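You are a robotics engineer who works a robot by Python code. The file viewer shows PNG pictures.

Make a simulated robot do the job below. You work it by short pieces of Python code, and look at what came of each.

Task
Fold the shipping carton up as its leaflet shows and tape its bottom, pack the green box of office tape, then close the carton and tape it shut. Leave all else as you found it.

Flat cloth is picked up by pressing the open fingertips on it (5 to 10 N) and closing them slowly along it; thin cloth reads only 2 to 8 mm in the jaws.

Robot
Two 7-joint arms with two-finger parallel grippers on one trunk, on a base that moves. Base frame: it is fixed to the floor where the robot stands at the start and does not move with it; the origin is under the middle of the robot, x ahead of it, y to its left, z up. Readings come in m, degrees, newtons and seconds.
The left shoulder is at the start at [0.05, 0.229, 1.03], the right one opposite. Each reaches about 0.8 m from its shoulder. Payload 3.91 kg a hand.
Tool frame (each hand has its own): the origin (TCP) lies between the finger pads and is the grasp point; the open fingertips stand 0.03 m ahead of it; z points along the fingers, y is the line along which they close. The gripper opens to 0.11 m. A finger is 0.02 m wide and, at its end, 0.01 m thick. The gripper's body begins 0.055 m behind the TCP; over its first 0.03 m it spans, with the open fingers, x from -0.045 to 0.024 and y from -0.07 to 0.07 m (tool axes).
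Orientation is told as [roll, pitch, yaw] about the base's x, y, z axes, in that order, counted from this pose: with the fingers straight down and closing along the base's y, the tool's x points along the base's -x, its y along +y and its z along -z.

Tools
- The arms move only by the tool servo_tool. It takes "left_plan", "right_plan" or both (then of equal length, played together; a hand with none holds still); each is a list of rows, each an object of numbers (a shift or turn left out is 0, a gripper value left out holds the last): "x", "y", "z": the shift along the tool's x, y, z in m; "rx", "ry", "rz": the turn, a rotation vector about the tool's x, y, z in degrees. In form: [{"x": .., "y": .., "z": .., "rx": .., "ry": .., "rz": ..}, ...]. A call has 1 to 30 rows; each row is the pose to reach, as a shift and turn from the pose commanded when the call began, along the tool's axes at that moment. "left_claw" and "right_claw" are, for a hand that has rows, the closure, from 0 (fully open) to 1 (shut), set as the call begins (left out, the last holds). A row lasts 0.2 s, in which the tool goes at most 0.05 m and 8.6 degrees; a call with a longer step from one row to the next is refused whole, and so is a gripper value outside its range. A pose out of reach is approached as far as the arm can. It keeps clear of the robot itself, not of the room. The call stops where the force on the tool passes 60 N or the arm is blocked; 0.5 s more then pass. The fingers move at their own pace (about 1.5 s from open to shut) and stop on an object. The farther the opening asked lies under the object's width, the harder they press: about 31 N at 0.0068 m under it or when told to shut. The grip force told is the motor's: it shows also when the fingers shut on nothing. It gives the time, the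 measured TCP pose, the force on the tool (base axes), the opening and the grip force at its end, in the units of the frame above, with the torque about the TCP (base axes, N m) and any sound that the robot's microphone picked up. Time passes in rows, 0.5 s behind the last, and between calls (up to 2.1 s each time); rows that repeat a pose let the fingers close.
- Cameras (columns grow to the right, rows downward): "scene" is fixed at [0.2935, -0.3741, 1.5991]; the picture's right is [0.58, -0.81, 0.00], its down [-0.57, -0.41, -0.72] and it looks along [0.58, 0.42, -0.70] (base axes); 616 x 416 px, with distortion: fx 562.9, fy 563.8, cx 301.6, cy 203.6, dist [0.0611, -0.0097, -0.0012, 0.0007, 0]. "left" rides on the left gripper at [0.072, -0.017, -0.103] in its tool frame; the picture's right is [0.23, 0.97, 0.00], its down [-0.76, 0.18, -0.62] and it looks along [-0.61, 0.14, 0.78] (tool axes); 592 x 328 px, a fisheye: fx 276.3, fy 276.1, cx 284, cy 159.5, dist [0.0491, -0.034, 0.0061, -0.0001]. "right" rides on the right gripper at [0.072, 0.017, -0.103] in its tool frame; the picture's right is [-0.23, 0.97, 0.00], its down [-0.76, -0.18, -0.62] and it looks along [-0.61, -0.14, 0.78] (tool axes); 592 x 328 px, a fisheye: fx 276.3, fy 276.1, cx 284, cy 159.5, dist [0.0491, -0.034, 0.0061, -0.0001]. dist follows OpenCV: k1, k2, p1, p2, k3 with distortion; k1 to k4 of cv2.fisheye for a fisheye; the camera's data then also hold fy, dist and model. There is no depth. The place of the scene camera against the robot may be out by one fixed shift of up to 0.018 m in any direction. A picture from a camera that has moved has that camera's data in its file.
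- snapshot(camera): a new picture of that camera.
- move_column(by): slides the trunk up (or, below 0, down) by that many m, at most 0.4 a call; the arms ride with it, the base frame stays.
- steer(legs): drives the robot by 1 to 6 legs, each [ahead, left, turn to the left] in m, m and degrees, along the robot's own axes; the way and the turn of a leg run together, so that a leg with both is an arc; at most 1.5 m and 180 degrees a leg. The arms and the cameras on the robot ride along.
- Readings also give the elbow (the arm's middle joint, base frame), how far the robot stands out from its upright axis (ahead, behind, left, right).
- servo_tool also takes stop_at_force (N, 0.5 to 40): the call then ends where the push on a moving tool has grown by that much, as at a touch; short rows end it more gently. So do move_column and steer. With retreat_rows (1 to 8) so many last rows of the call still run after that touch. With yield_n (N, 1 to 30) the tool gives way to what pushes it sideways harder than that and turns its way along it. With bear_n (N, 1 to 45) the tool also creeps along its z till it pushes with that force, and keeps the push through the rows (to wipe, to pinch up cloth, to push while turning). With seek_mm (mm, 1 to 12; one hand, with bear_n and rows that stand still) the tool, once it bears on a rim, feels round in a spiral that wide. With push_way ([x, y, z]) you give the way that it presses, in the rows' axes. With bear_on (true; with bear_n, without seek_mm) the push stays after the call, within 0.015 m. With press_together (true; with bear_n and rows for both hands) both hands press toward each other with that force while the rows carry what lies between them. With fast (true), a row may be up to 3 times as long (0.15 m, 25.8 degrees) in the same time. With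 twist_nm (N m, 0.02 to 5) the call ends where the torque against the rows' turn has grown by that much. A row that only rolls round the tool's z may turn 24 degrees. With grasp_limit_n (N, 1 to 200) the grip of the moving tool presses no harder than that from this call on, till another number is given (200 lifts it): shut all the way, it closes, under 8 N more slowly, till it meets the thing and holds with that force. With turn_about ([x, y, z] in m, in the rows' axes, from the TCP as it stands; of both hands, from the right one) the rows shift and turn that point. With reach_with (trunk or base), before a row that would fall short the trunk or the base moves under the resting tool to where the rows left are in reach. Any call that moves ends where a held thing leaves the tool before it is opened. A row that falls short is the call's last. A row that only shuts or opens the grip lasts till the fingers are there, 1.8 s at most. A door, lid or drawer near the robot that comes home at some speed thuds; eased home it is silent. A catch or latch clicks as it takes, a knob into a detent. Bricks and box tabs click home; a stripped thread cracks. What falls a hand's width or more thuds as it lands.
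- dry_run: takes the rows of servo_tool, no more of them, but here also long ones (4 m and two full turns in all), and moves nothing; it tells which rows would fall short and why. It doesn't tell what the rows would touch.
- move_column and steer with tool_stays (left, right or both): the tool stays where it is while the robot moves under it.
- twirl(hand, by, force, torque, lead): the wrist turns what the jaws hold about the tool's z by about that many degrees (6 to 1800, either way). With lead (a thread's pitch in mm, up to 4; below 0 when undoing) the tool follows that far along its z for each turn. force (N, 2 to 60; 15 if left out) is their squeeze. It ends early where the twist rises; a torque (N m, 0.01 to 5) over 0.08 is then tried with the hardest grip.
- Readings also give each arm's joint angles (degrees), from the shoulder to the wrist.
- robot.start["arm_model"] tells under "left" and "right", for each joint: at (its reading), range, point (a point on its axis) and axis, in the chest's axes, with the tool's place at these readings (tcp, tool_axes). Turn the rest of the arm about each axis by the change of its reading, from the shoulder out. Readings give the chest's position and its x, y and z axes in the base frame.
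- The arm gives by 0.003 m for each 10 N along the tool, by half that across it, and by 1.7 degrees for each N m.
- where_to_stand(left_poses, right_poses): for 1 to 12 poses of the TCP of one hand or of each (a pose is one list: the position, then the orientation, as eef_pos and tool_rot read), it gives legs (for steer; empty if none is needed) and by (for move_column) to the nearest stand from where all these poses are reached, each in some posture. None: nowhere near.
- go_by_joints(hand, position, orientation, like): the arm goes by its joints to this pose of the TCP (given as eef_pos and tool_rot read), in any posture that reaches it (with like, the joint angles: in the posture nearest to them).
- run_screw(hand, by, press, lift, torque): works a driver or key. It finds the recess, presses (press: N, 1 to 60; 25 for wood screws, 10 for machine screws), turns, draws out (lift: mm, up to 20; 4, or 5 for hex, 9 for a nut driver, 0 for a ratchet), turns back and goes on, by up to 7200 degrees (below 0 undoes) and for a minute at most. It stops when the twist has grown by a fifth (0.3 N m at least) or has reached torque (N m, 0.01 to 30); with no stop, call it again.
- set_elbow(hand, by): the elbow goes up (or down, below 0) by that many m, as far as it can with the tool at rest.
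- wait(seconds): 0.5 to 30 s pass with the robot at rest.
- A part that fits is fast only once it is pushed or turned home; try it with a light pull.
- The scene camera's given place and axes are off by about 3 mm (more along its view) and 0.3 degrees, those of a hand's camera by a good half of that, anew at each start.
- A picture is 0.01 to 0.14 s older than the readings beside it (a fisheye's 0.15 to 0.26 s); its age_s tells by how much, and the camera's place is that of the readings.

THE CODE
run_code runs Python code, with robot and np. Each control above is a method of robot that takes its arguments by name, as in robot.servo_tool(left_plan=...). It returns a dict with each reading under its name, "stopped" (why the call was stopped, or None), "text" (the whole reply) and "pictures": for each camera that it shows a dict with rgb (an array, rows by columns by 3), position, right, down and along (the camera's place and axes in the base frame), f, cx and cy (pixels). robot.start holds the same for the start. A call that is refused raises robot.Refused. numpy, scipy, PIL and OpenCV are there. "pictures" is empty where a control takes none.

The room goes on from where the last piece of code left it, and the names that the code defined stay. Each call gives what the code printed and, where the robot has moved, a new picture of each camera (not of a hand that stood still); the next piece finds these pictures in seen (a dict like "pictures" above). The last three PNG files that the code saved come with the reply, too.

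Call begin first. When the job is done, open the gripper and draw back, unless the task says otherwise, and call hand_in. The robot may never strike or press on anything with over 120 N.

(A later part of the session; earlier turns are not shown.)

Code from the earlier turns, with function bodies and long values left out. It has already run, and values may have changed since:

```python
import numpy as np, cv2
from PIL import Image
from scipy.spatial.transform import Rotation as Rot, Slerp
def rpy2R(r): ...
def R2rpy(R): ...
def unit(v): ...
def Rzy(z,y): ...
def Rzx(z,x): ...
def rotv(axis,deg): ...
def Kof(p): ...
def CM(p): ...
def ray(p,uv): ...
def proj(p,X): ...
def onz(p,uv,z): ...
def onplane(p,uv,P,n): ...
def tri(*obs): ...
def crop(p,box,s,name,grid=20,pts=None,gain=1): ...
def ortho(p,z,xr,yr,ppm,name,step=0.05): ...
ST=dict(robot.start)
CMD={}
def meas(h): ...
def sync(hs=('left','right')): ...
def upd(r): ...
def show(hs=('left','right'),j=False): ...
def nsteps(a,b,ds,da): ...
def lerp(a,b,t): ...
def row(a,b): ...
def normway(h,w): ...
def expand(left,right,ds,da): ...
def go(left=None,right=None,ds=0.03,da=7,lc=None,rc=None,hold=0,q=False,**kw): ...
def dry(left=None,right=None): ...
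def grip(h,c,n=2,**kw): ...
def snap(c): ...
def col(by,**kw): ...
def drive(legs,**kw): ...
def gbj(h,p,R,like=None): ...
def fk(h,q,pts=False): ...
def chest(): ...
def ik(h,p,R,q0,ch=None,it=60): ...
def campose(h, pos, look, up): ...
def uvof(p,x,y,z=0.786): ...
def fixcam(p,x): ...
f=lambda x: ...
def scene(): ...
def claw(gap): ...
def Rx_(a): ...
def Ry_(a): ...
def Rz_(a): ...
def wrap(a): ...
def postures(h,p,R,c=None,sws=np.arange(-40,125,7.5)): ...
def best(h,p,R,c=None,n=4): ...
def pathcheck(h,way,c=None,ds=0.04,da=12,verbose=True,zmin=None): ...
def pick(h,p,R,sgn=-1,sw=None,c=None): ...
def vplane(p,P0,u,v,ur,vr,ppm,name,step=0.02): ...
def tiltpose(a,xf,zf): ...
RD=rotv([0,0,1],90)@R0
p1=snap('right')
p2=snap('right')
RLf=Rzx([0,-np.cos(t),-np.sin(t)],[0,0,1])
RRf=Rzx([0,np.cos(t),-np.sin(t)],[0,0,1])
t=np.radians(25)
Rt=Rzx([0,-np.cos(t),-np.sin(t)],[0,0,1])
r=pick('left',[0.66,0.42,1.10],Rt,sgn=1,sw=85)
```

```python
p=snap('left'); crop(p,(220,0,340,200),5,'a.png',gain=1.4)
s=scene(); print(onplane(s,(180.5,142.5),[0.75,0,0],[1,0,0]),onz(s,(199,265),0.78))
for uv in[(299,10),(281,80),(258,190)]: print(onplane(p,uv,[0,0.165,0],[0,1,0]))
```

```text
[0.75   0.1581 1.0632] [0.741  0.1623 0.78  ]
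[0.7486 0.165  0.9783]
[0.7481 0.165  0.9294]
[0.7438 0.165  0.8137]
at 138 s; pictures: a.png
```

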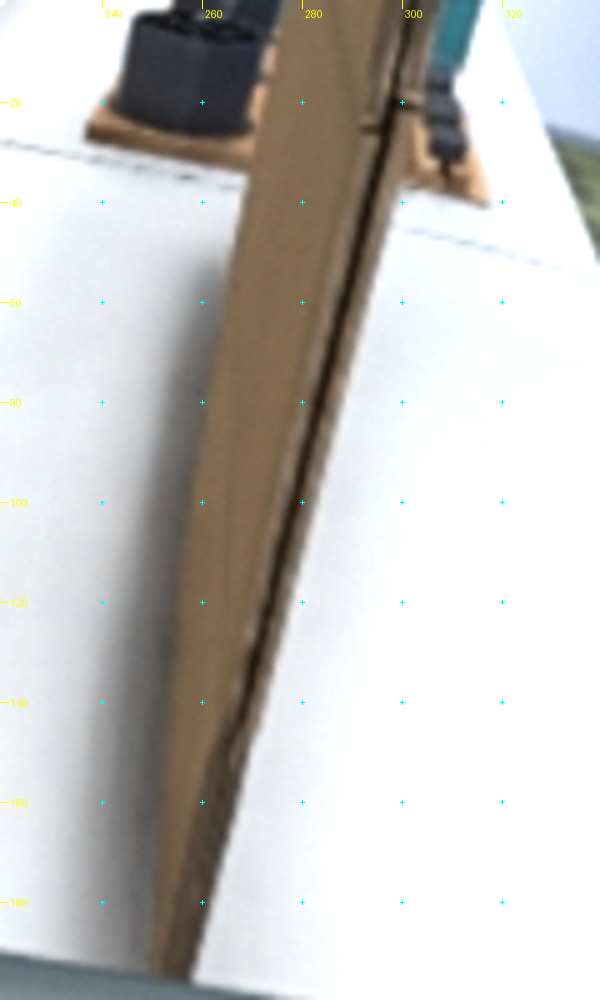

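```python
go(left=([0.749,0.18,0.935],RLf),ds=0.015)
go(left=([0.749,0.118,0.935],RLf),ds=0.005,stop_at_force=2)
grip('left',claw(0.016),3)
grip('right',claw(0.05),3)
go(right=([0.75,-0.05,1.12],RD),ds=0.015)
go(right=([0.66,-0.42,1.13],RD))
show(j=True)
```

```text
l p [0.7465 0.1794 0.9354] r [3.8, 84.9, 93.3] F [0.7, -0.3, -0.2] T [-0.01, -0.02, -0.05] gap 0.1097 g 0.0
l p [0.7467 0.1164 0.9338] r [3.5, 85.0, 92.9] F [1.9, 0.4, -0.4] T [0.01, 0.0, 0.01] gap 0.1097 g 0.0
l p [0.747  0.1162 0.9339] r [3.0, 85.1, 92.5] F [-0.6, 0.7, -0.2] T [0.0, 0.0, 0.0] gap 0.0155 g 0.1
r p [ 0.7496 -0.0501  1.0393] r [0.3, 0.0, 90.0] F [-0.5, -0.2, -0.1] T [0.0, -0.04, 0.0] gap 0.0499 g 0.1
r p [ 0.7488 -0.0496  1.1197] r [-0.2, -0.2, 90.0] F [-0.1, 0.3, 0.7] T [0.02, 0.03, -0.01] gap 0.0499 g 0.0
r p [ 0.6586 -0.4197  1.1296] r [-0.2, -0.3, 90.1] F [0.1, -0.9, 0.0] T [0.02, -0.01, 0.02] gap 0.0499 g 0.0
l p [0.7469 0.1162 0.9337] r [3.1, 85.0, 92.5] F [-0.6, -0.1, 0.1] T [-0.01, -0.01, 0.02] gap 0.0155 g 0.0 J [45.8, 39.4, -75.0, 63.8, -17.3, 64.7, -117.4] el [0.5028, 0.4089, 1.0959]
r p [ 0.6586 -0.4197  1.1296] r [-0.2, -0.3, 90.1] F [0.1, -0.9, 0.0] T [0.02, -0.01, 0.02] gap 0.0499 g 0.0 J [81.2, 80.1, -70.7, 106.8, 91.8, -100.3, -64.0] el [0.382, -0.5356, 1.2676]
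at 150 s; pictures: scene, right, left
```

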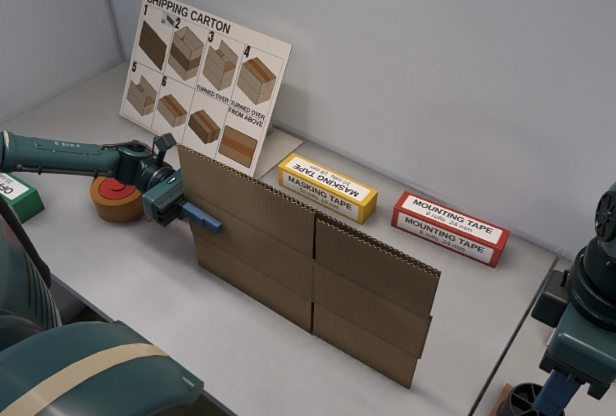

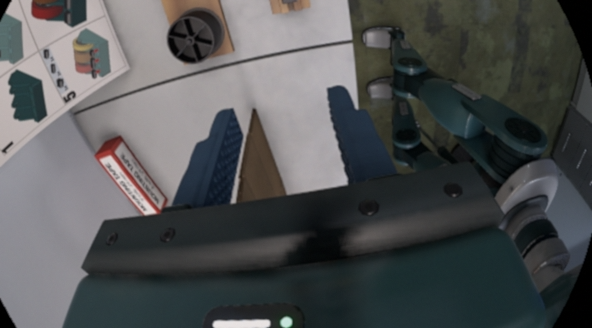

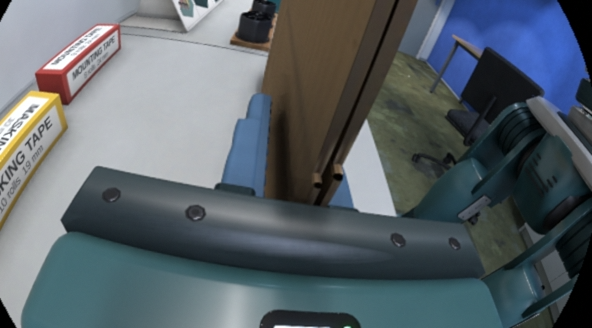

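```python
go(right=([0.62,-0.47,1.14],RD),rc=0)
t=np.radians(25); Rt=Rzx([0,np.cos(t),-np.sin(t)],[0,0,1])
r=pick('right',[0.62,-0.45,1.13],Rt,sgn=1,sw=85); print(r)
gbj('right',[0.62,-0.45,1.13],Rt,like=r[2])
col(-0.12,tool_stays='both')
s=scene(); print(onz(s,(410,388.5),0.78),onz(s,(441,272),1.06),onz(s,(199,265),0.78))
dry(right=[([0.75,-0.33,1.0],Rt),([0.76,-0.32,0.935],RRf),([0.76,-0.1,0.935],RRf)])
```

```text
r p [ 0.6168 -0.4702  1.1397] r [0.2, 0.1, 90.1] F [0.5, 0.4, 0.1] T [-0.01, 0.02, 0.03] gap 0.1099 g 0.0
(np.float64(14.975350444618996), np.float64(80.0), array([ -13.798 ,   86.7354,    7.2468,   78.1835,  -28.3626,   98.0246, -101.7132]), array([ 0.3335, -0.5392,  1.2479]))
r p [ 0.6204 -0.4501  1.1297] r [0.3, 64.9, -89.8] F [0.3, -0.2, -0.4] T [0.0, 0.01, 0.0] gap 0.1099 g 0.1 J [-23.5, 94.4, 7.2, 77.8, -19.8, 94.5, -109.1] el [0.3392, -0.5398, 1.2869]
l p [0.7457 0.1166 0.9349] r [2.7, 85.0, 92.2] F [-0.7, 0.7, -0.3] T [-0.02, 0.0, 0.01] gap 0.0155 g 0.0
r p [ 0.6208 -0.4501  1.1308] r [0.2, 65.0, -90.1] F [0.3, 0.4, 0.4] T [-0.02, -0.01, 0.0] gap 0.1099 g 0.1
chest [0.2665, -0.0007, 1.149]
[ 0.7502 -0.2711  0.78  ] [ 0.7527 -0.2716  1.06  ] [0.741  0.1623 0.78  ]
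right hand would fall short: row 2, 3 (row 2: joint 1 at its end (1 is at the shoulder); short by 0.042 m and 13.0 degrees; another posture of the arm reaches the last pose; with reach_with the robot looks for a place from which the rows are in reach)
at 159 s; pictures: scene, right
```

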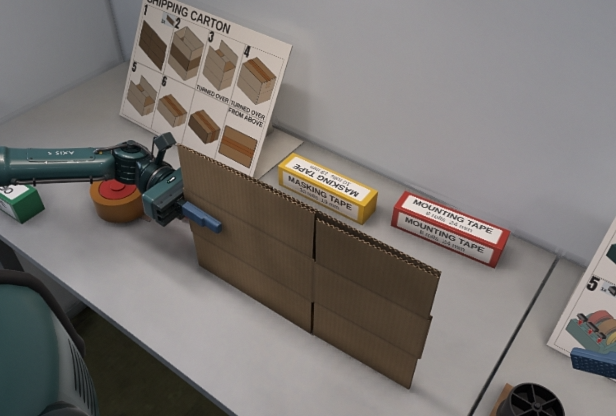

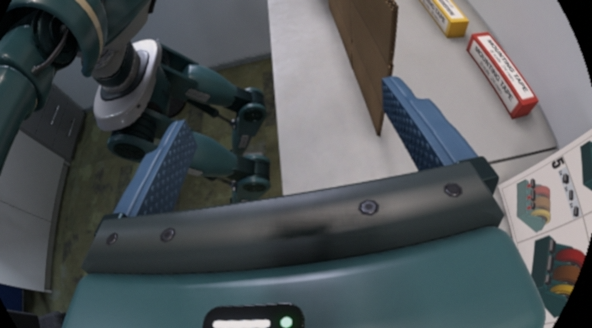

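```python
def jsim(h,q1,n=8):
    q0=np.array(ST[h+'_joint angles']); c,C=chest()
    for t in np.linspace(0,1,n):
        p,R,P,A=fk(h,q0+(q1-q0)*t,True); print(np.round(C@(p+R[:,2]*.03)+c,3),'wrist',np.round(C@P[5]+c,2),'el',np.round(C@P[3]+c,2))
print(ST['right_joint angles'])
r=pick('right',[0.70,-0.40,1.04],Rt,sgn=1,sw=80); print(r); jsim('right',r[2])
```

```text
[-6.5, 93.7, 13.6, 77.5, -22.0, 104.2, -88.1]
(np.float64(20.141761882652602), np.float64(80.0), array([ 81.2744,  77.3417, -84.3077,  72.7232, -26.2392,  92.8582, -94.9416]), array([ 0.4031, -0.5278,  1.1377]))
[ 0.62  -0.423  1.119] wrist [ 0.62 -0.62  1.21] el [ 0.33 -0.54  1.17]
[ 0.624 -0.429  1.102] wrist [ 0.61 -0.63  1.19] el [ 0.33 -0.54  1.16]
[ 0.632 -0.429  1.084] wrist [ 0.62 -0.63  1.17] el [ 0.33 -0.54  1.15]
[ 0.642 -0.424  1.067] wrist [ 0.63 -0.63  1.14] el [ 0.34 -0.54  1.13]
[ 0.655 -0.413  1.053] wrist [ 0.64 -0.62  1.13] el [ 0.35 -0.54  1.13]
[ 0.669 -0.401  1.041] wrist [ 0.66 -0.61  1.12] el [ 0.37 -0.54  1.13]
[ 0.683 -0.388  1.032] wrist [ 0.68 -0.59  1.12] el [ 0.38 -0.53  1.13]
[ 0.696 -0.377  1.027] wrist [ 0.69 -0.58  1.12] el [ 0.4  -0.53  1.14]
at 159 s; pictures: none, as the robot has not moved
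```

```python
gbj('right',[0.70,-0.40,1.04],Rt,like=r[2])
dry(right=[([0.752,-0.33,0.98],rotv([1,0,0],10)@Rt),([0.752,-0.31,0.935],RRf),([0.752,-0.1,0.935],RRf)])
go(right=[([0.752,-0.33,0.98],rotv([1,0,0],10)@Rt),([0.752,-0.31,0.935],RRf)],ds=0.02)
p=snap('right')
```

```text
r p [ 0.7005 -0.4     1.0395] r [-0.2, 65.3, -90.0] F [-0.5, 0.0, -0.3] T [0.03, -0.01, -0.02] gap 0.1099 g 0.1 J [-67.5, 105.1, 58.3, 72.5, -16.7, 91.6, -99.1] el [0.4014, -0.5251, 1.1572]
right hand would fall short: row 2, 3 (row 2: joint 1 at its end (1 is at the shoulder); short by 0.034 m and 7.0 degrees; another posture of the arm reaches the last pose; with reach_with the robot looks for a place from which the rows are in reach)
!! off right 0.0335 6.7
.543, -0.4254, 1.2064]
right hand out of reach, approached as far as the arm can: row 8 (row 8: joint 1 at its end (1 is at the shoulder); short by 0.015 m and 3.0 degrees)
right joints allow a turn about the tool's z of: [310.0, -30.0]
trunk travel left (down, up): [-0.349, 0.154]
robot x, y, heading: [0.2637, 0.0005, -0.6]
stands out: [0.557, 0.295, 0.528, 0.546]
chest position: [0.2659, -0.0004, 1.1297]
chest axes: [[0.9999, -0.0108, 0.0001], [0.0108, 0.9999, 0.0003], [-0.0001, -0.0003, 1.0]]
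r p [ 0.7499 -0.3236  0.9655] r [1.6, 78.3, -88.7] F [0.1, 0.3, -0.1] T [0.01, 0.01, 0.03] gap 0.1099 g 0.1
at 164 s; pictures: scene, right
```

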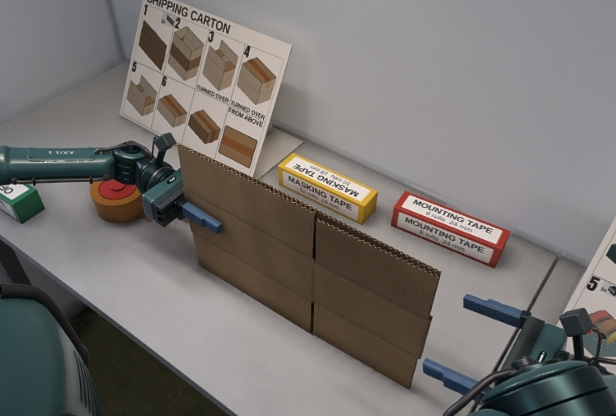

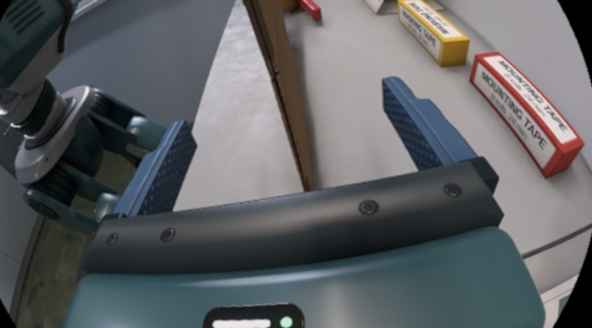

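```python
go(right=([0.68,-0.42,1.06],Rt))
show(['right'],True)
t=np.radians(50); Rt2=Rzx([0,np.cos(t),-np.sin(t)],[0,0,1])
r=pick('right',[0.60,-0.36,0.98],Rt2,sgn=1,sw=60); print(r); jsim('right',r[2])
```

```text
r p [ 0.6813 -0.4185  1.0587] r [-0.2, 65.1, -90.3] F [0.0, 0.2, 0.5] T [0.0, -0.02, 0.01] gap 0.1099 g 0.2
r p [ 0.6813 -0.4185  1.0587] r [-0.2, 65.1, -90.3] F [0.0, 0.2, 0.5] T [0.0, -0.02, 0.01] gap 0.1099 g 0.2 J [-35.1, 129.0, -10.1, 73.0, 19.8, 95.7, -126.7] el [0.4382, -0.4754, 1.2731]
(np.float64(23.218717963691432), np.float64(65.0), array([-24.3691,  77.6256,  32.7699, 110.8093, -59.3195,  89.7813, -72.0467]), array([ 0.3093, -0.5346,  1.0697]))
[ 0.681 -0.391  1.046] wrist [ 0.68 -0.59  1.14] el [ 0.44 -0.47  1.27]
[ 0.648 -0.377  1.024] wrist [ 0.67 -0.58  1.11] el [ 0.42 -0.5   1.25]
[ 0.62  -0.363  1.006] wrist [ 0.66 -0.56  1.1 ] el [ 0.4  -0.51  1.23]
[ 0.598 -0.351  0.991] wrist [ 0.66 -0.54  1.09] el [ 0.38 -0.53  1.2 ]
[ 0.585 -0.343  0.978] wrist [ 0.65 -0.52  1.09] el [ 0.36 -0.54  1.17]
[ 0.58  -0.339  0.967] wrist [ 0.63 -0.51  1.1 ] el [ 0.34 -0.54  1.14]
[ 0.584 -0.339  0.959] wrist [ 0.62 -0.49  1.11] el [ 0.32 -0.54  1.1 ]
[ 0.596 -0.344  0.957] wrist [ 0.59 -0.49  1.13] el [ 0.3  -0.53  1.07]
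at 166 s; pictures: scene, right
```

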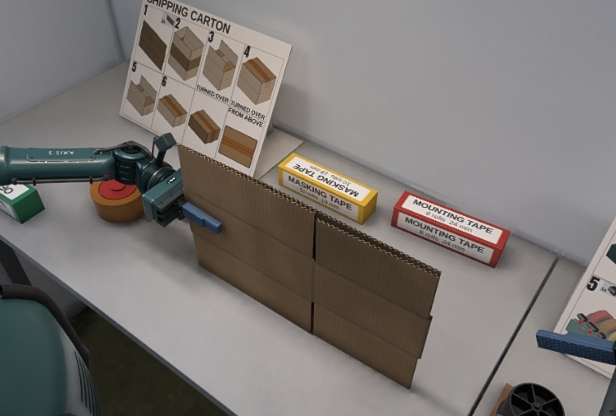

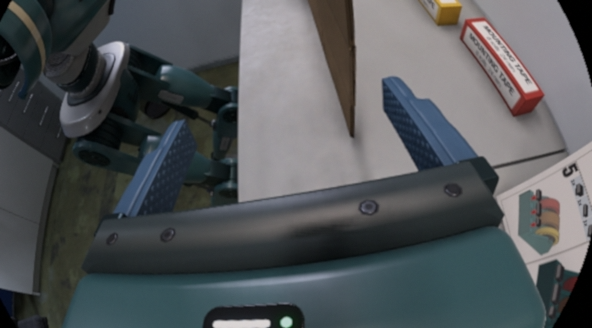

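```python
r=upd(robot.set_elbow(hand='right',by=-0.22)); show(['right'],True); print(r['text'][-400:])
dry(right=[([0.752,-0.33,0.98],rotv([1,0,0],10)@Rt),([0.752,-0.31,0.935],RRf),([0.752,-0.1,0.935],RRf)])
```

```text
r p [ 0.6814 -0.4185  1.0589] r [-0.1, 65.1, -90.2] F [-0.1, 0.9, -0.1] T [0.01, 0.01, 0.04] gap 0.1099 g 0.1 J [-54.9, 102.9, 47.9, 72.9, -16.3, 95.1, -97.9] el [0.3895, -0.529, 1.1632]
, 102.9, 47.9, 72.9, -16.3, 95.1, -97.9]
right_elbow: [0.3895, -0.529, 1.1632]
right hand out of reach, approached as far as the arm can: row 1
trunk travel left (down, up): [-0.349, 0.154]
robot x, y, heading: [0.2637, 0.0005, -0.6]
stands out: [0.534, 0.295, 0.529, 0.633]
chest position: [0.2663, -0.0006, 1.1254]
chest axes: [[0.9999, -0.0107, 0.0], [0.0107, 0.9999, -0.0001], [0.0, 0.0001, 1.0]]
right hand would fall short: row 2, 3 (row 2: joint 1 at its end (1 is at the shoulder); short by 0.037 m and 8.0 degrees; another posture of the arm reaches the last pose; with reach_with the robot looks for a place from which the rows are in reach)
at 168 s; pictures: scene
```

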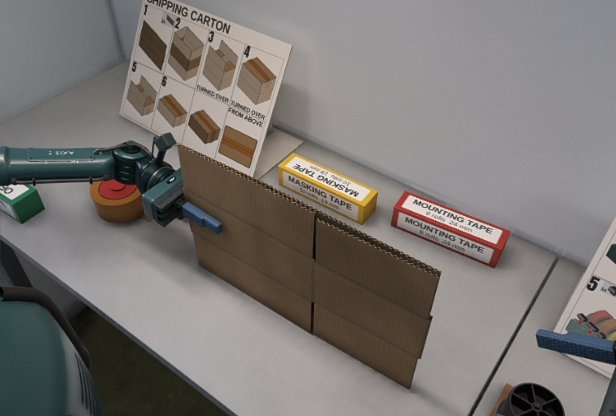

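```python
go(right=([0.62,-0.42,1.03],Rt))
r=pick('right',[0.58,-0.28,0.95],Rt2,sgn=1,sw=55); print(r); jsim('right',r[2])
gbj('right',[0.58,-0.28,0.95],Rt2,like=r[2])
dry(right=[([0.68,-0.31,0.95],rotv([1,0,0],10)@Rt),([0.752,-0.31,0.935],RRf),([0.752,-0.1,0.935],RRf)])
```

```text
r p [ 0.6191 -0.42    1.0303] r [0.0, 65.1, -90.2] F [-0.3, 0.2, 0.2] T [0.0, -0.03, 0.01] gap 0.1099 g 0.0
(np.float64(14.978780132860848), np.float64(57.5), array([ -9.5304,  66.166 ,  16.3173, 125.0212, -71.6243,  87.5267, -58.1181]), array([ 0.3152, -0.5154,  1.0092]))
[ 0.618 -0.391  1.017] wrist [ 0.62 -0.59  1.11] el [ 0.32 -0.54  1.12]
[ 0.603 -0.379  0.997] wrist [ 0.61 -0.57  1.1 ] el [ 0.31 -0.54  1.11]
[ 0.591 -0.365  0.979] wrist [ 0.6  -0.55  1.1 ] el [ 0.3  -0.54  1.1 ]
[ 0.582 -0.349  0.962] wrist [ 0.6  -0.53  1.09] el [ 0.3  -0.54  1.08]
[ 0.576 -0.331  0.947] wrist [ 0.59 -0.5   1.09] el [ 0.3  -0.53  1.06]
[ 0.574 -0.311  0.936] wrist [ 0.59 -0.47  1.09] el [ 0.3  -0.53  1.04]
[ 0.574 -0.288  0.929] wrist [ 0.58 -0.44  1.09] el [ 0.3  -0.52  1.03]
[ 0.577 -0.264  0.927] wrist [ 0.58 -0.41  1.1 ] el [ 0.31 -0.52  1.01]
r p [ 0.5805 -0.2793  0.9505] r [-0.3, 40.0, -90.0] F [-0.7, 0.1, -0.7] T [0.02, -0.03, 0.02] gap 0.1099 g 0.1 J [-7.2, 67.3, 13.6, 124.8, -71.0, 86.8, -57.9] el [0.314, -0.5167, 1.0134]
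every row is in reach
at 171 s; pictures: scene, right
```

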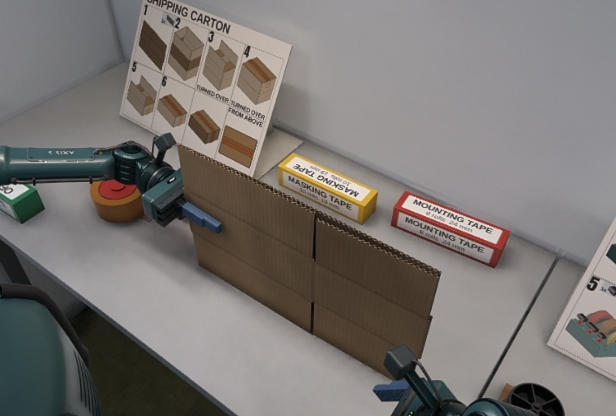

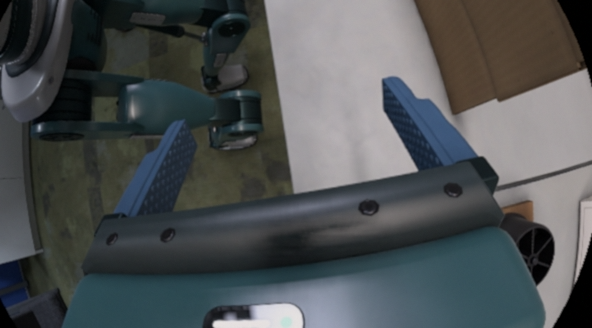

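```python
go(right=[([0.66,-0.325,0.94],rotv([1,0,0],10)@Rt),([0.752,-0.325,0.935],RRf)],ds=0.02)
show(['right'],True)
p=snap('right'); crop(p,(220,0,360,200),5,'a.png',gain=1.4)
```

```text
r p [ 0.7521 -0.3255  0.9353] r [2.3, 84.8, -87.6] F [0.5, 0.9, -0.1] T [-0.03, 0.01, -0.03] gap 0.1099 g 0.0
r p [ 0.7521 -0.3255  0.9353] r [2.3, 84.8, -87.6] F [0.5, 0.9, -0.1] T [-0.03, 0.01, -0.03] gap 0.1099 g 0.0 J [34.2, 40.7, -9.5, 59.3, -55.4, 104.0, -86.8] el [0.4613, -0.4317, 0.9447]
at 174 s; pictures: scene, right, a.png
```

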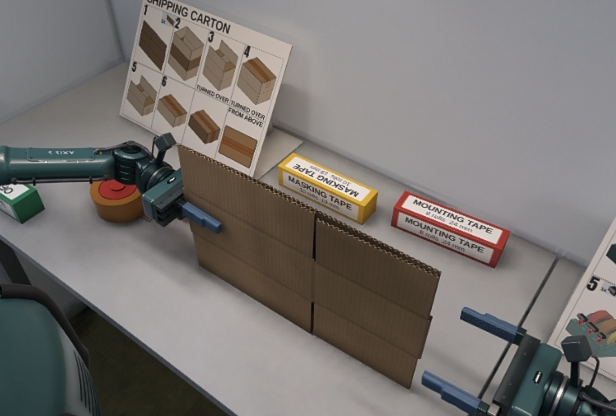

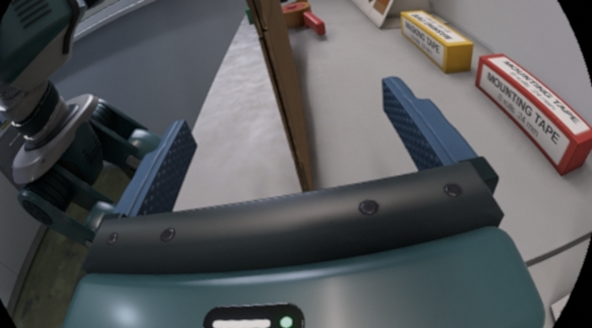

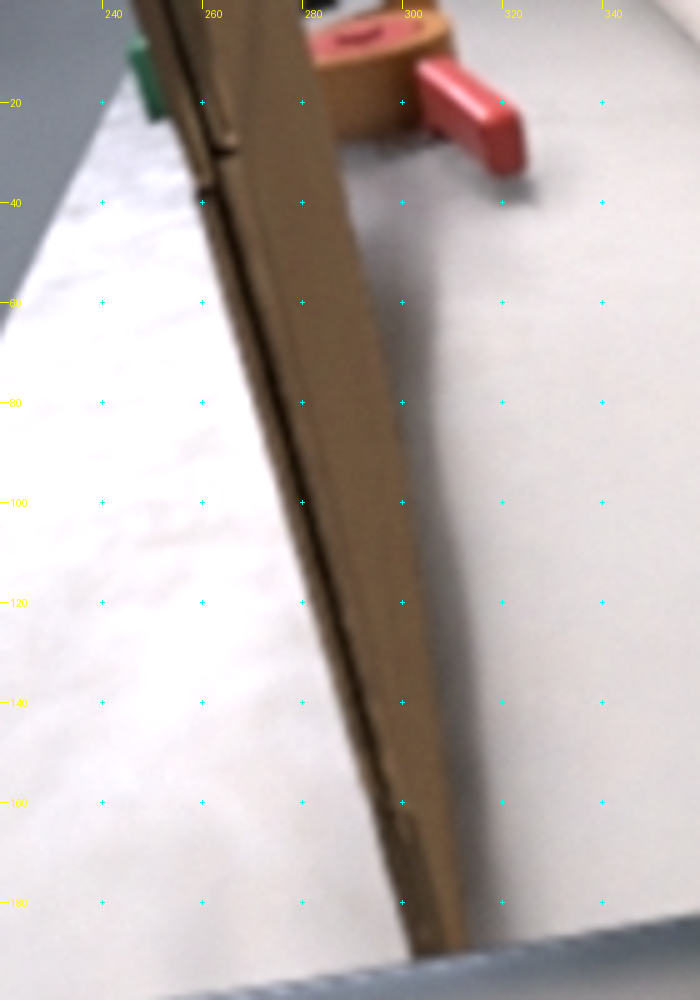

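```python
go(right=([0.751,-0.24,0.935],RRf),ds=0.012,rc=claw(0.06))
grip('left',claw(0.05),3)
r=go(right=([0.751,-0.205,0.935],RRf),ds=0.002,stop_at_force=18)
show()
```

```text
r p [ 0.7508 -0.2409  0.936 ] r [0.4, 84.9, -89.9] F [-0.1, -0.3, 0.5] T [-0.02, -0.01, 0.02] gap 0.0607 g 0.1
l p [0.7471 0.1157 0.9354] r [3.2, 84.9, 92.4] F [-0.2, 0.5, -1.0] T [0.0, 0.0, -0.04] gap 0.0506 g 0.1
r p [ 0.7492 -0.2114  0.9353] r [0.4, 85.3, -90.1] F [0.0, -9.6, 1.4] T [0.21, 0.05, 0.02] gap 0.06 g 0.1
l p [0.7481 0.1189 0.9359] r [2.9, 85.3, 92.6] F [0.2, 7.9, 0.5] T [-0.22, 0.04, -0.04] gap 0.0506 g 0.1
r p [ 0.7492 -0.2114  0.9353] r [0.4, 85.3, -90.1] F [0.0, -9.6, 1.4] T [0.21, 0.05, 0.02] gap 0.06 g 0.1
at 181 s; pictures: scene, right, left
```

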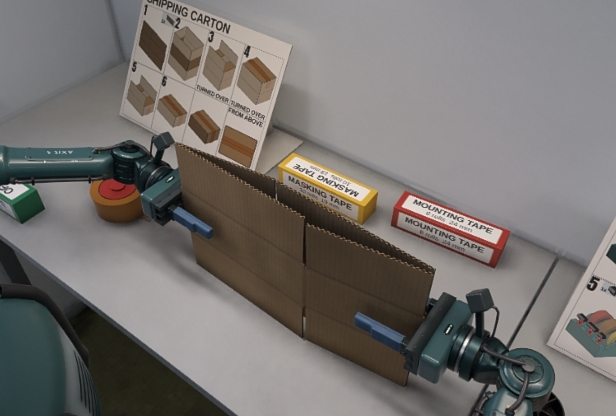

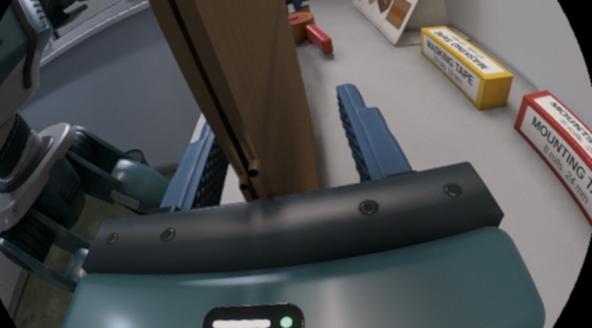

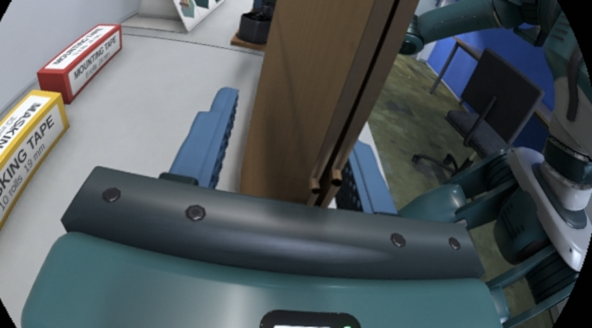

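```python
go(left=([0.748,0.118,0.935],RLf),right=([0.751,-0.205,0.935],RRf),lc=0,rc=0,hold=3)
for d in(0.008,0.019):
    go(left=([0.748,0.118-d,0.935],RLf),right=([0.751,-0.205+d,0.935],RRf),ds=0.002,hold=2)
s=scene(); Image.fromarray(s['rgb']).save('a.png')
go(left=([0.748,0.135,0.935],RLf),right=([0.751,-0.23,0.935],RRf),ds=0.004,hold=2)
```

```text
l p [0.7487 0.1224 0.9367] r [-1.5, 85.1, 88.6] F [-0.7, 6.4, 1.0] T [-0.16, -0.01, -0.01] gap 0.1097 g 0.1
r p [ 0.7508 -0.2104  0.9362] r [4.6, 85.5, -85.9] F [-0.4, -7.8, 2.4] T [0.16, 0.03, 0.04] gap 0.1098 g 0.1
!! off right 0.0096 0.7
e: 0.0
right_joint angles: [28.2, 33.8, -12.7, 78.5, -58.8, 87.2, -78.5]
right_elbow: [0.4514, -0.4028, 0.9092]
left joints allow a turn about the tool's z of: [90.0, -310.0]
right joints allow a turn about the tool's z of: [270.0, -100.0]
trunk travel left (down, up): [-0.349, 0.154]
robot x, y, heading: [0.2637, 0.0005, -0.6]
stands out: [0.556, 0.295, 0.528, 0.464]
chest position: [0.2678, -0.0015, 1.128]
chest axes: [[0.9999, -0.0109, 0.001], [0.0109, 0.9999, 0.0003], [-0.001, -0.0003, 1.0]]
l p [0.7496 0.1163 0.9369] r [-2.9, 85.3, 87.6] F [-1.5, 10.8, 4.9] T [-0.05, 0.03, -0.01] gap 0.1097 g 0.0
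r p [ 0.7509 -0.2061  0.938 ] r [4.5, 85.4, -85.9] F [-1.4, -13.6, 5.7] T [0.07, 0.09, -0.03] gap 0.1098 g 0.0
l p [0.7505 0.1045 0.9347] r [-1.8, 85.5, 89.1] F [2.4, 9.7, -0.9] T [-0.25, -0.02, 0.14] gap 0.1097 g 0.1
r p [ 0.75   -0.1827  0.9332] r [-1.7, 84.8, -90.8] F [-3.2, -10.5, 0.7] T [0.12, -0.01, 0.57] gap 0.1101 g 1.4
l p [0.7497 0.136  0.9336] r [-1.7, 85.1, 88.6] F [0.4, 0.8, 0.8] T [-0.02, 0.04, -0.01] gap 0.1097 g 0.0
r p [ 0.7524 -0.2224  0.9334] r [-2.1, 84.6, -92.0] F [0.0, 0.5, -0.4] T [0.0, -0.01, 0.01] gap 0.1095 g 0.1
at 189 s; pictures: scene, right, left, a.png
```

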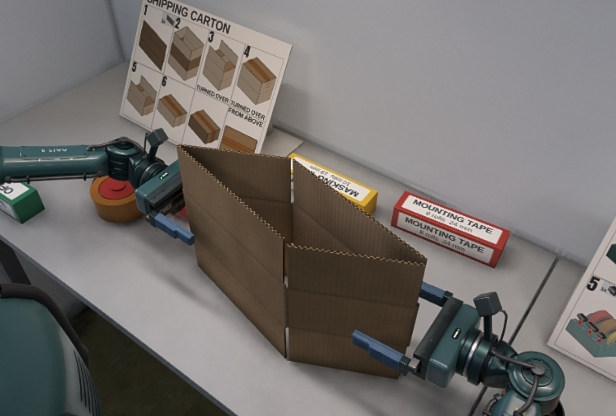

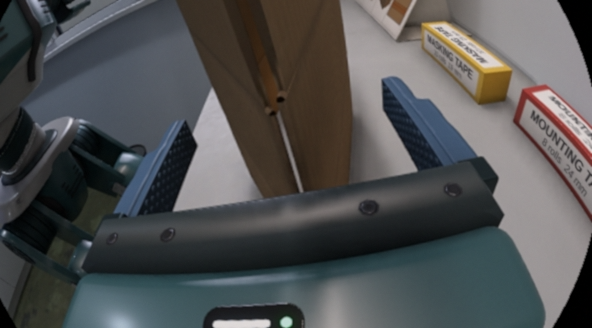

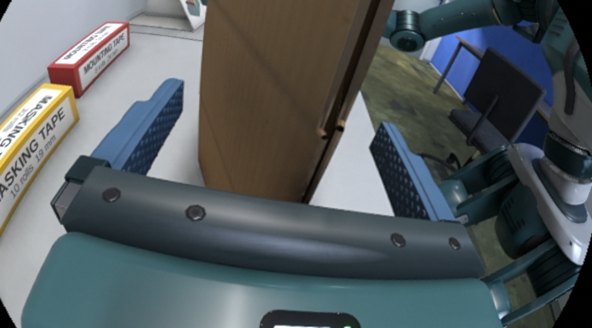

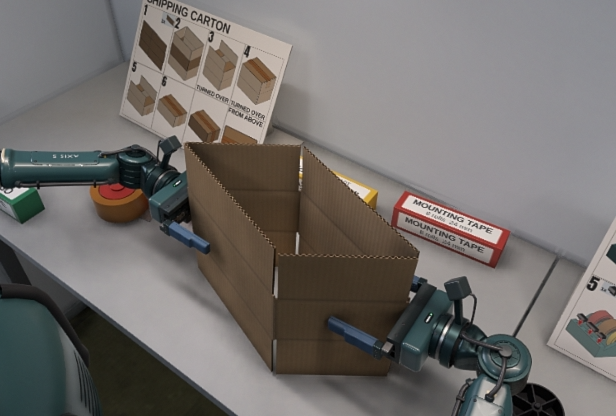

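```python
def quad(p,uvs,z):
    P=np.array([onz(p,uv,z) for uv in uvs])
    for i in range(len(P)):
        a=P[(i+1)%len(P)]-P[i]; b=P[i-1]-P[i]
        print(np.round(P[i],4),'side %.3f dir %.1f ang %.1f'%(np.linalg.norm(a),np.degrees(np.arctan2(a[1],a[0])),np.degrees(np.arccos(unit(a)@unit(b)))))
    return P
quad(s,[(186,143),(302,145),(419,254),(276,252)],1.062)
s=scene()
P=quad(s,[(178,146),(292,157),(427,261),(285,243)],1.062)
```

```text
[0.755  0.1517 1.062 ] side 0.176 dir -56.1 ang 54.9
[0.8532 0.0056 1.062 ] side 0.260 dir -110.7 ang 125.4
[ 0.7612 -0.2378  1.062 ] side 0.177 dir 124.5 ang 55.2
[ 0.6613 -0.0922  1.062 ] side 0.261 dir 69.0 ang 124.5
[0.7427 0.1564 1.062 ] side 0.174 dir -63.1 ang 41.1
[0.8216 0.0011 1.062 ] side 0.260 dir -104.4 ang 138.7
[ 0.7568 -0.2508  1.062 ] side 0.176 dir 115.9 ang 40.3
[ 0.6797 -0.0924  1.062 ] side 0.257 dir 75.8 ang 139.9
at 189 s; pictures: none, as the robot has not moved
```

```python
go(left=([0.744,0.205,0.925],RLf),right=([0.757,-0.30,0.925],RRf),ds=0.015)
go(left=(None,None),right=(None,None),lc=claw(0.02),rc=claw(0.02),hold=6)
pl=snap('left'); pr=snap('right')
vplane(pl,[0,0.159,0],[1,0,0],[0,0,1],(0.70,0.79),(0.88,1.0),6000,'a.png',0.01)
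vplane(pr,[0,-0.253,0],[1,0,0],[0,0,1],(0.71,0.80),(0.88,1.0),6000,'b.png',0.01)
```

```text
l p [0.7441 0.204  0.9284] r [-1.9, 85.3, 88.3] F [0.3, -0.3, -1.2] T [-0.02, 0.01, 0.05] gap 0.1097 g 0.1
r p [ 0.7566 -0.2932  0.9233] r [-1.8, 84.9, -91.6] F [1.0, 0.2, 0.1] T [0.03, -0.01, 0.01] gap 0.1095 g 0.0
!! off right 0.0082 0.4
_gripper_force: 0.0
right_joint angles: [32.8, 37.9, -10.7, 62.3, -57.0, 100.2, -86.1]
right_elbow: [0.4637, -0.4182, 0.9308]
left joints allow a turn about the tool's z of: [90.0, -300.0]
right joints allow a turn about the tool's z of: [280.0, -90.0]
trunk travel left (down, up): [-0.349, 0.154]
robot x, y, heading: [0.2637, 0.0005, -0.6]
stands out: [0.55, 0.295, 0.547, 0.515]
chest position: [0.267, -0.0003, 1.1281]
chest axes: [[0.9999, -0.0107, 0.0], [0.0107, 0.9999, 0.0], [0.0, 0.0, 1.0]]
l p [0.7442 0.204  0.9283] r [-1.7, 85.2, 88.4] F [0.3, 1.0, -0.5] T [-0.02, 0.0, 0.02] gap 0.0203 g 0.1
r p [ 0.7573 -0.2926  0.9214] r [-1.8, 84.7, -91.5] F [0.3, 0.2, -0.1] T [0.0, 0.0, -0.03] gap 0.0198 g 0.0
at 196 s; pictures: scene, right, left, a.png, b.png
```

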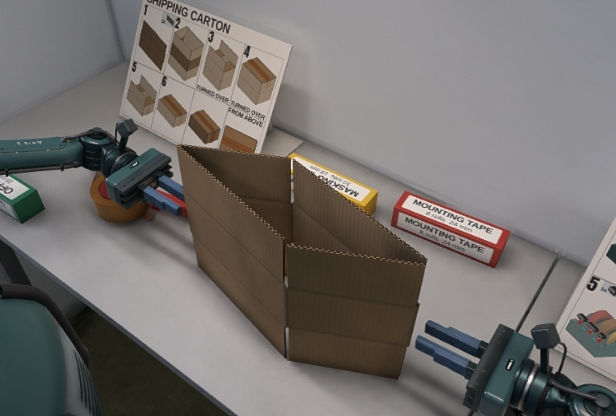

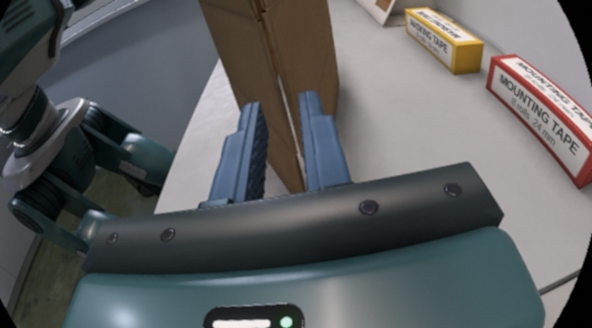

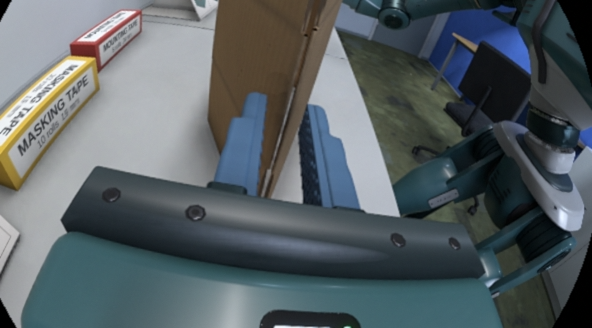

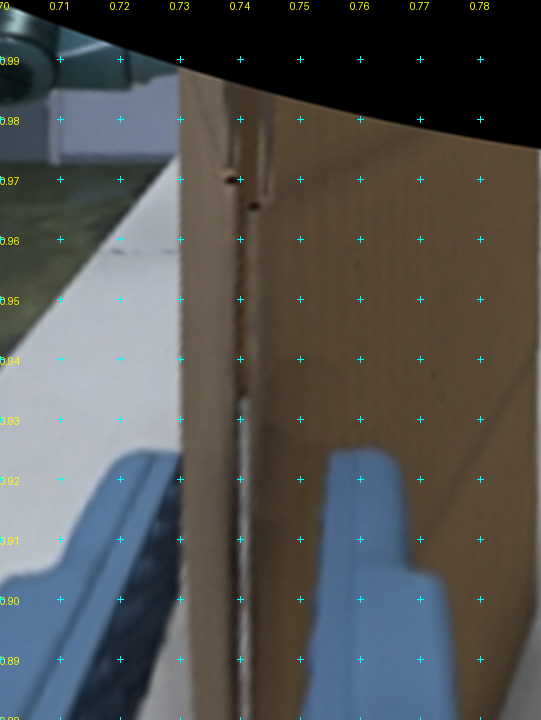

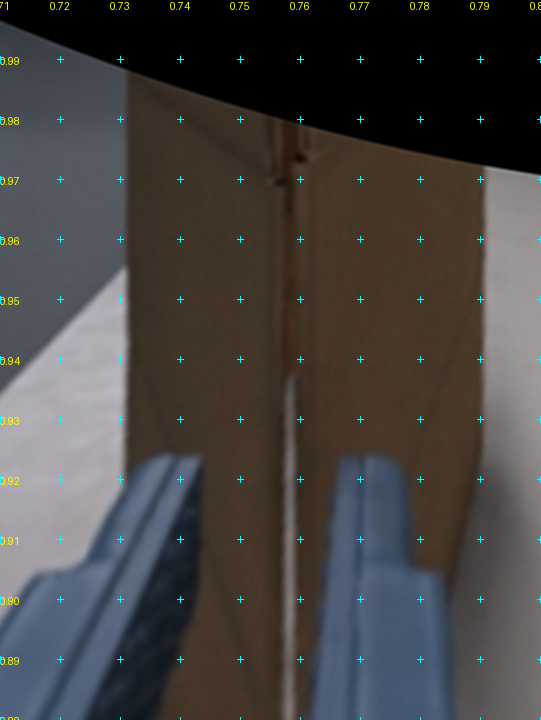

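```python
def go(left=None,right=None,ds=0.03,da=7,lc=None,rc=None,hold=0,q=False,**kw):
    P=expand(left,right,ds,da)
    for h in P: P[h]+=[P[h][-1]]*hold
    n=len(next(iter(P.values()))); i=0
    while i<n:
        m=min(30,n-i)
        while m>1 and any(np.degrees(Rot.from_matrix(CMD[h][1].T@x[1]).magnitude())>165 for h in P for x in P[h][i:i+m]): m-=1
        a={h+'_plan':[row(CMD[h],x) for x in P[h][i:i+m]] for h in P}
        if lc is not None and 'left' in P: a['left_claw']=lc
        if rc is not None and 'right' in P: a['right_claw']=rc
        for k in list(ST):
            if 'sound' in k: ST.pop(k)
        r=upd(robot.servo_tool(**a,**kw))
        extra=[l for l in r['text'].split('\n') if not any(l.startswith(s) for s in('time_s','left_','right_','trunk travel','robot x','stands out','chest','left joints','right joints'))]
        if extra and not r['stopped']: print('>>',extra)
        if r['stopped']:
            sync(P.keys()); break
        for h in P:
            CMD[h]=P[h][i+m-1]
            e=np.linalg.norm(meas(h)[0]-CMD[h][0]); ea=np.degrees(Rot.from_matrix(meas(h)[1].T@CMD[h][1]).magnitude())
            if 'bear_n' in kw or 'yield_n' in kw: sync([h])
            elif h+' hand out of reach' in r['text']:
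                print('!! short',h,round(e,4),round(ea,1))
                if e>0.004 or ea>2: sync([h]); i=n
            elif e>0.006 or ea>3: print('!! off',h,round(e,4),round(ea,1))
        i+=m
    if not q: show(P.keys())
    return r
sync()
cl=np.array([0.741,0.189,0.925]); cr=np.array([0.758,-0.283,0.925]); dd=unit(cr-cl)
go(left=(cl-dd*0.008,RLf),right=(cr+dd*0.008,RRf),lc=claw(0.004),rc=claw(0.004),ds=0.004,hold=4)
for d in(0.015,0.03,0.05):
    go(left=(cl+dd*d,RLf),right=(cr-dd*d,RRf),ds=0.003,hold=2)
    if np.linalg.norm(ST['left_contact_force'])>20: break
```

```text
l p [0.7412 0.198  0.9234] r [-1.7, 85.2, 88.4] F [-0.6, -0.3, 0.4] T [0.0, 0.04, 0.01] gap 0.0048 g 0.0
r p [ 0.7577 -0.2887  0.9268] r [-1.5, 84.7, -91.7] F [-0.6, -0.2, -0.3] T [0.01, 0.0, 0.02] gap 0.0049 g 0.1
l p [0.7419 0.1754 0.9215] r [1.5, 84.8, 91.7] F [0.3, 2.3, 0.2] T [-0.02, -0.01, 0.03] gap 0.0048 g 0.3
r p [ 0.7566 -0.2673  0.9281] r [-1.5, 84.7, -91.7] F [0.3, -2.1, -0.8] T [0.0, 0.01, 0.02] gap 0.0049 g 0.0
l p [0.7406 0.1605 0.9223] r [1.7, 84.7, 91.9] F [-0.5, 1.5, -0.9] T [0.0, 0.02, 0.01] gap 0.0048 g 0.1
r p [ 0.7558 -0.2527  0.9259] r [-2.0, 84.8, -92.2] F [-0.2, -3.1, 0.2] T [0.03, 0.0, 0.0] gap 0.0049 g 0.1
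l p [0.7445 0.1402 0.9203] r [1.1, 84.8, 91.4] F [0.4, 2.1, 0.4] T [-0.06, -0.02, 0.02] gap 0.0048 g 0.0
r p [ 0.7569 -0.2343  0.927 ] r [-1.5, 84.7, -91.9] F [0.4, -1.4, -0.6] T [0.01, -0.02, -0.02] gap 0.0049 g 0.1
at 203 s; pictures: scene, right, left
```

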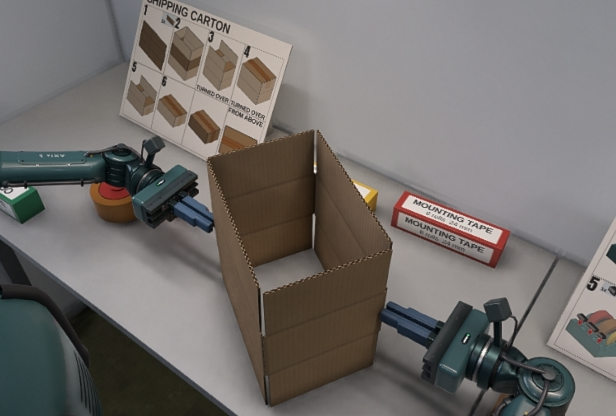

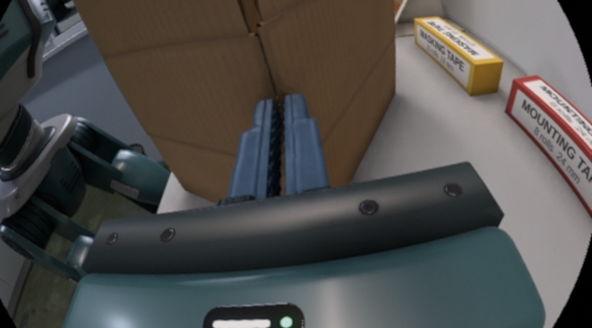

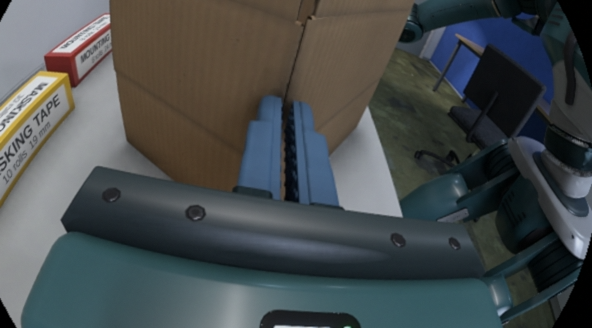

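```python
d=0.0705
go(left=(cl+dd*d,RLf),right=(cr-dd*d,RRf),ds=0.003,hold=4)
s1=scene(); crop(s1,(180,100,420,330),4,'a.png')
d=0.035
go(left=(cl+dd*d,RLf),right=(cr-dd*d,RRf),ds=0.004,hold=8)
s2=scene(); crop(s2,(180,100,420,330),4,'b.png')
```

```text
l p [0.7451 0.1192 0.9223] r [1.5, 84.9, 91.7] F [-0.2, 0.9, -0.6] T [0.01, 0.0, -0.01] gap 0.0048 g 0.1
r p [ 0.7571 -0.2115  0.9254] r [-1.5, 84.8, -91.9] F [0.1, 0.1, -0.4] T [0.0, 0.0, 0.04] gap 0.0049 g 0.0
l p [0.7405 0.155  0.9222] r [1.4, 84.9, 91.5] F [0.2, -0.4, -0.1] T [0.01, 0.03, 0.0] gap 0.0048 g 0.0
r p [ 0.7578 -0.247   0.9248] r [-1.7, 84.7, -92.0] F [0.2, 0.1, -0.2] T [0.0, -0.01, -0.01] gap 0.0049 g 0.1
at 209 s; pictures: scene, right, left, a.png, b.png
```

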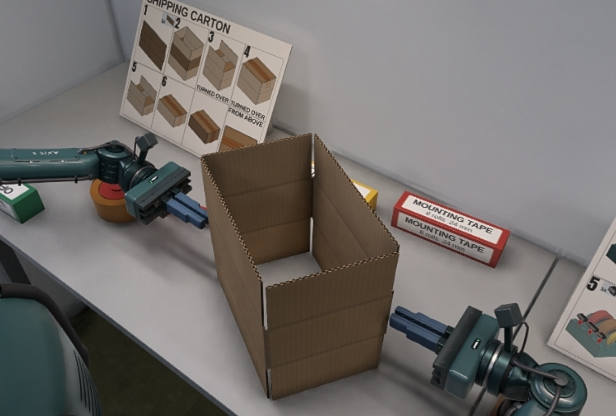

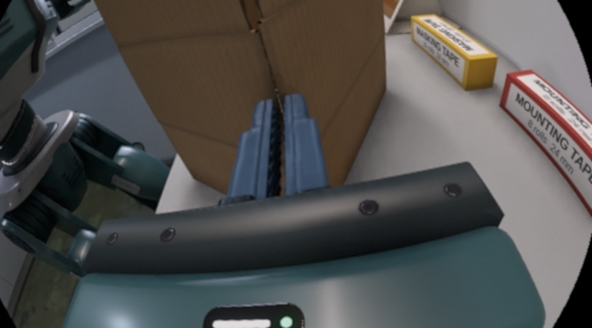

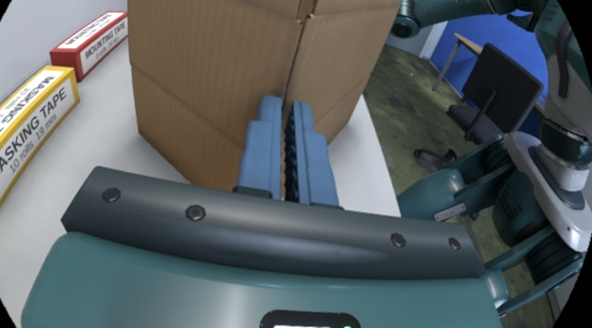

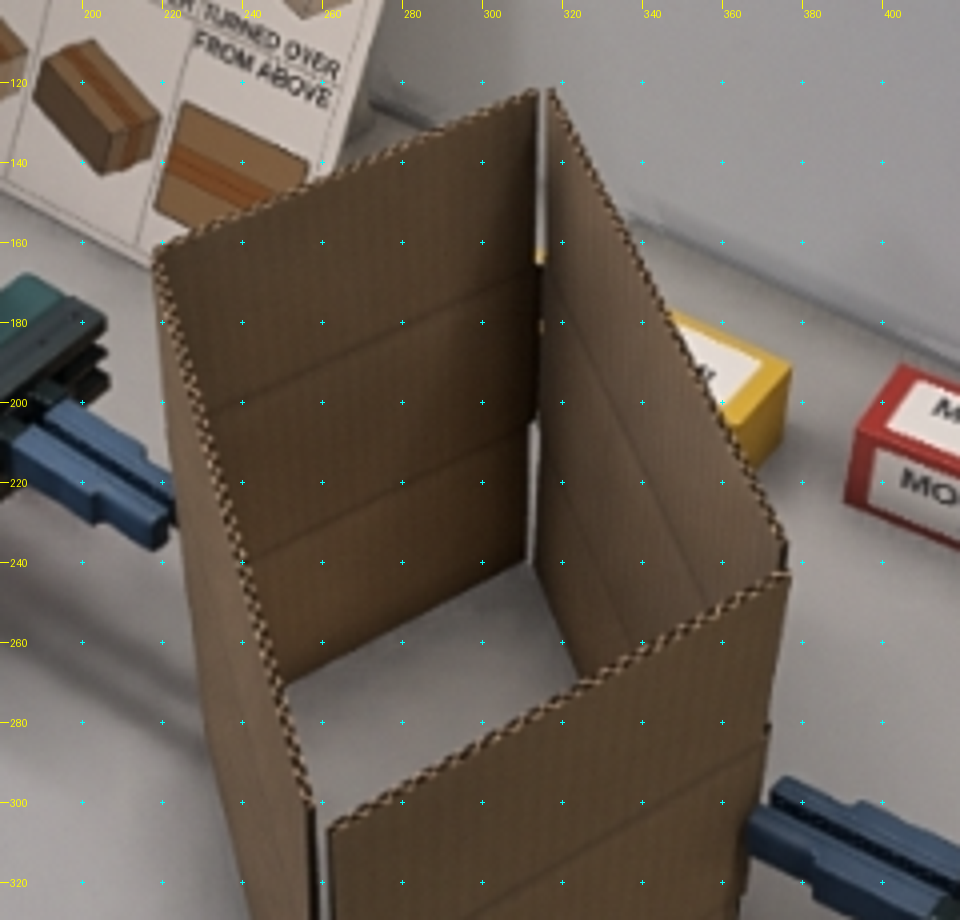

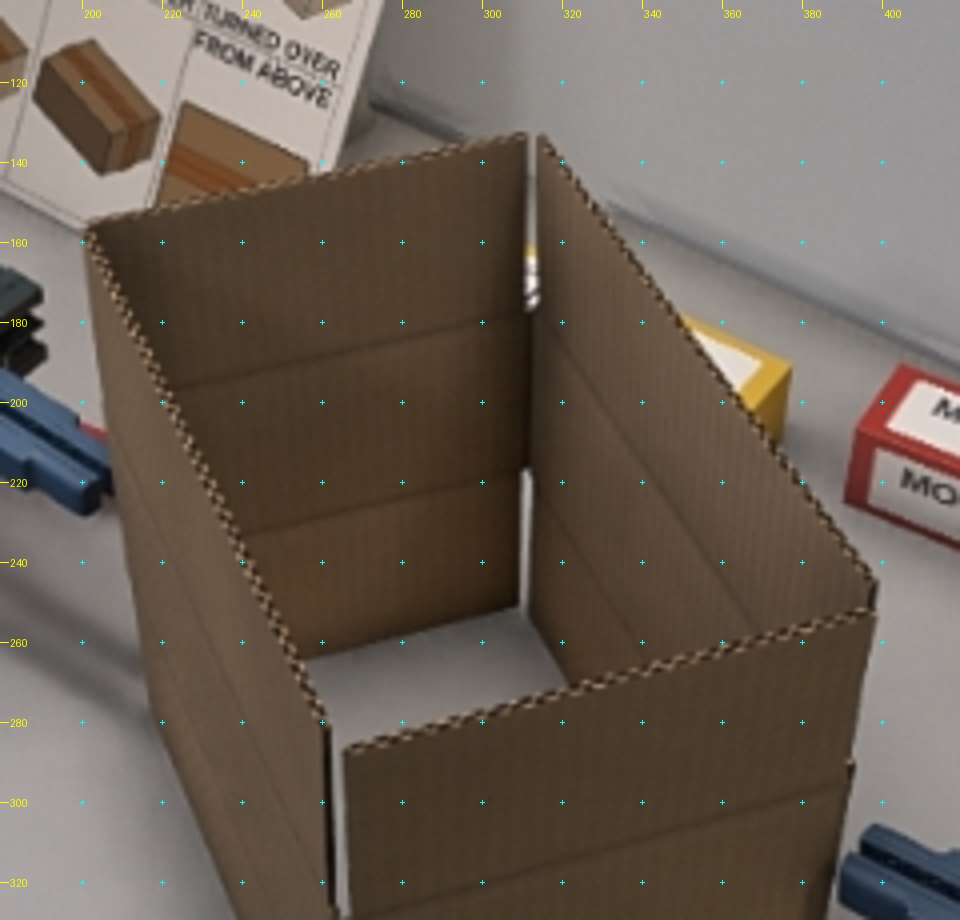

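```python
quad(s1,[(218,161.5),(316,120.5),(378,242),(260,308)],1.062)
P=quad(s2,[(201,157),(313.5,132.5),(400,251),(263,287.5)],1.062)
```

```text
[0.7505 0.0832 1.062 ] side 0.177 dir -19.7 ang 108.4
[0.9167 0.0238 1.062 ] side 0.269 dir -128.5 ang 71.2
[ 0.7492 -0.1869  1.062 ] side 0.175 dir 160.4 ang 108.9
[ 0.5845 -0.1284  1.062 ] side 0.269 dir 51.9 ang 71.5
[0.7436 0.1105 1.062 ] side 0.177 dir -34.9 ang 86.1
[0.8887 0.0091 1.062 ] side 0.264 dir -121.2 ang 93.7
[ 0.752  -0.2165  1.062 ] side 0.176 dir 144.1 ang 85.3
[ 0.6091 -0.1132  1.062 ] side 0.261 dir 59.0 ang 94.8
at 209 s; pictures: none, as the robot has not moved
```

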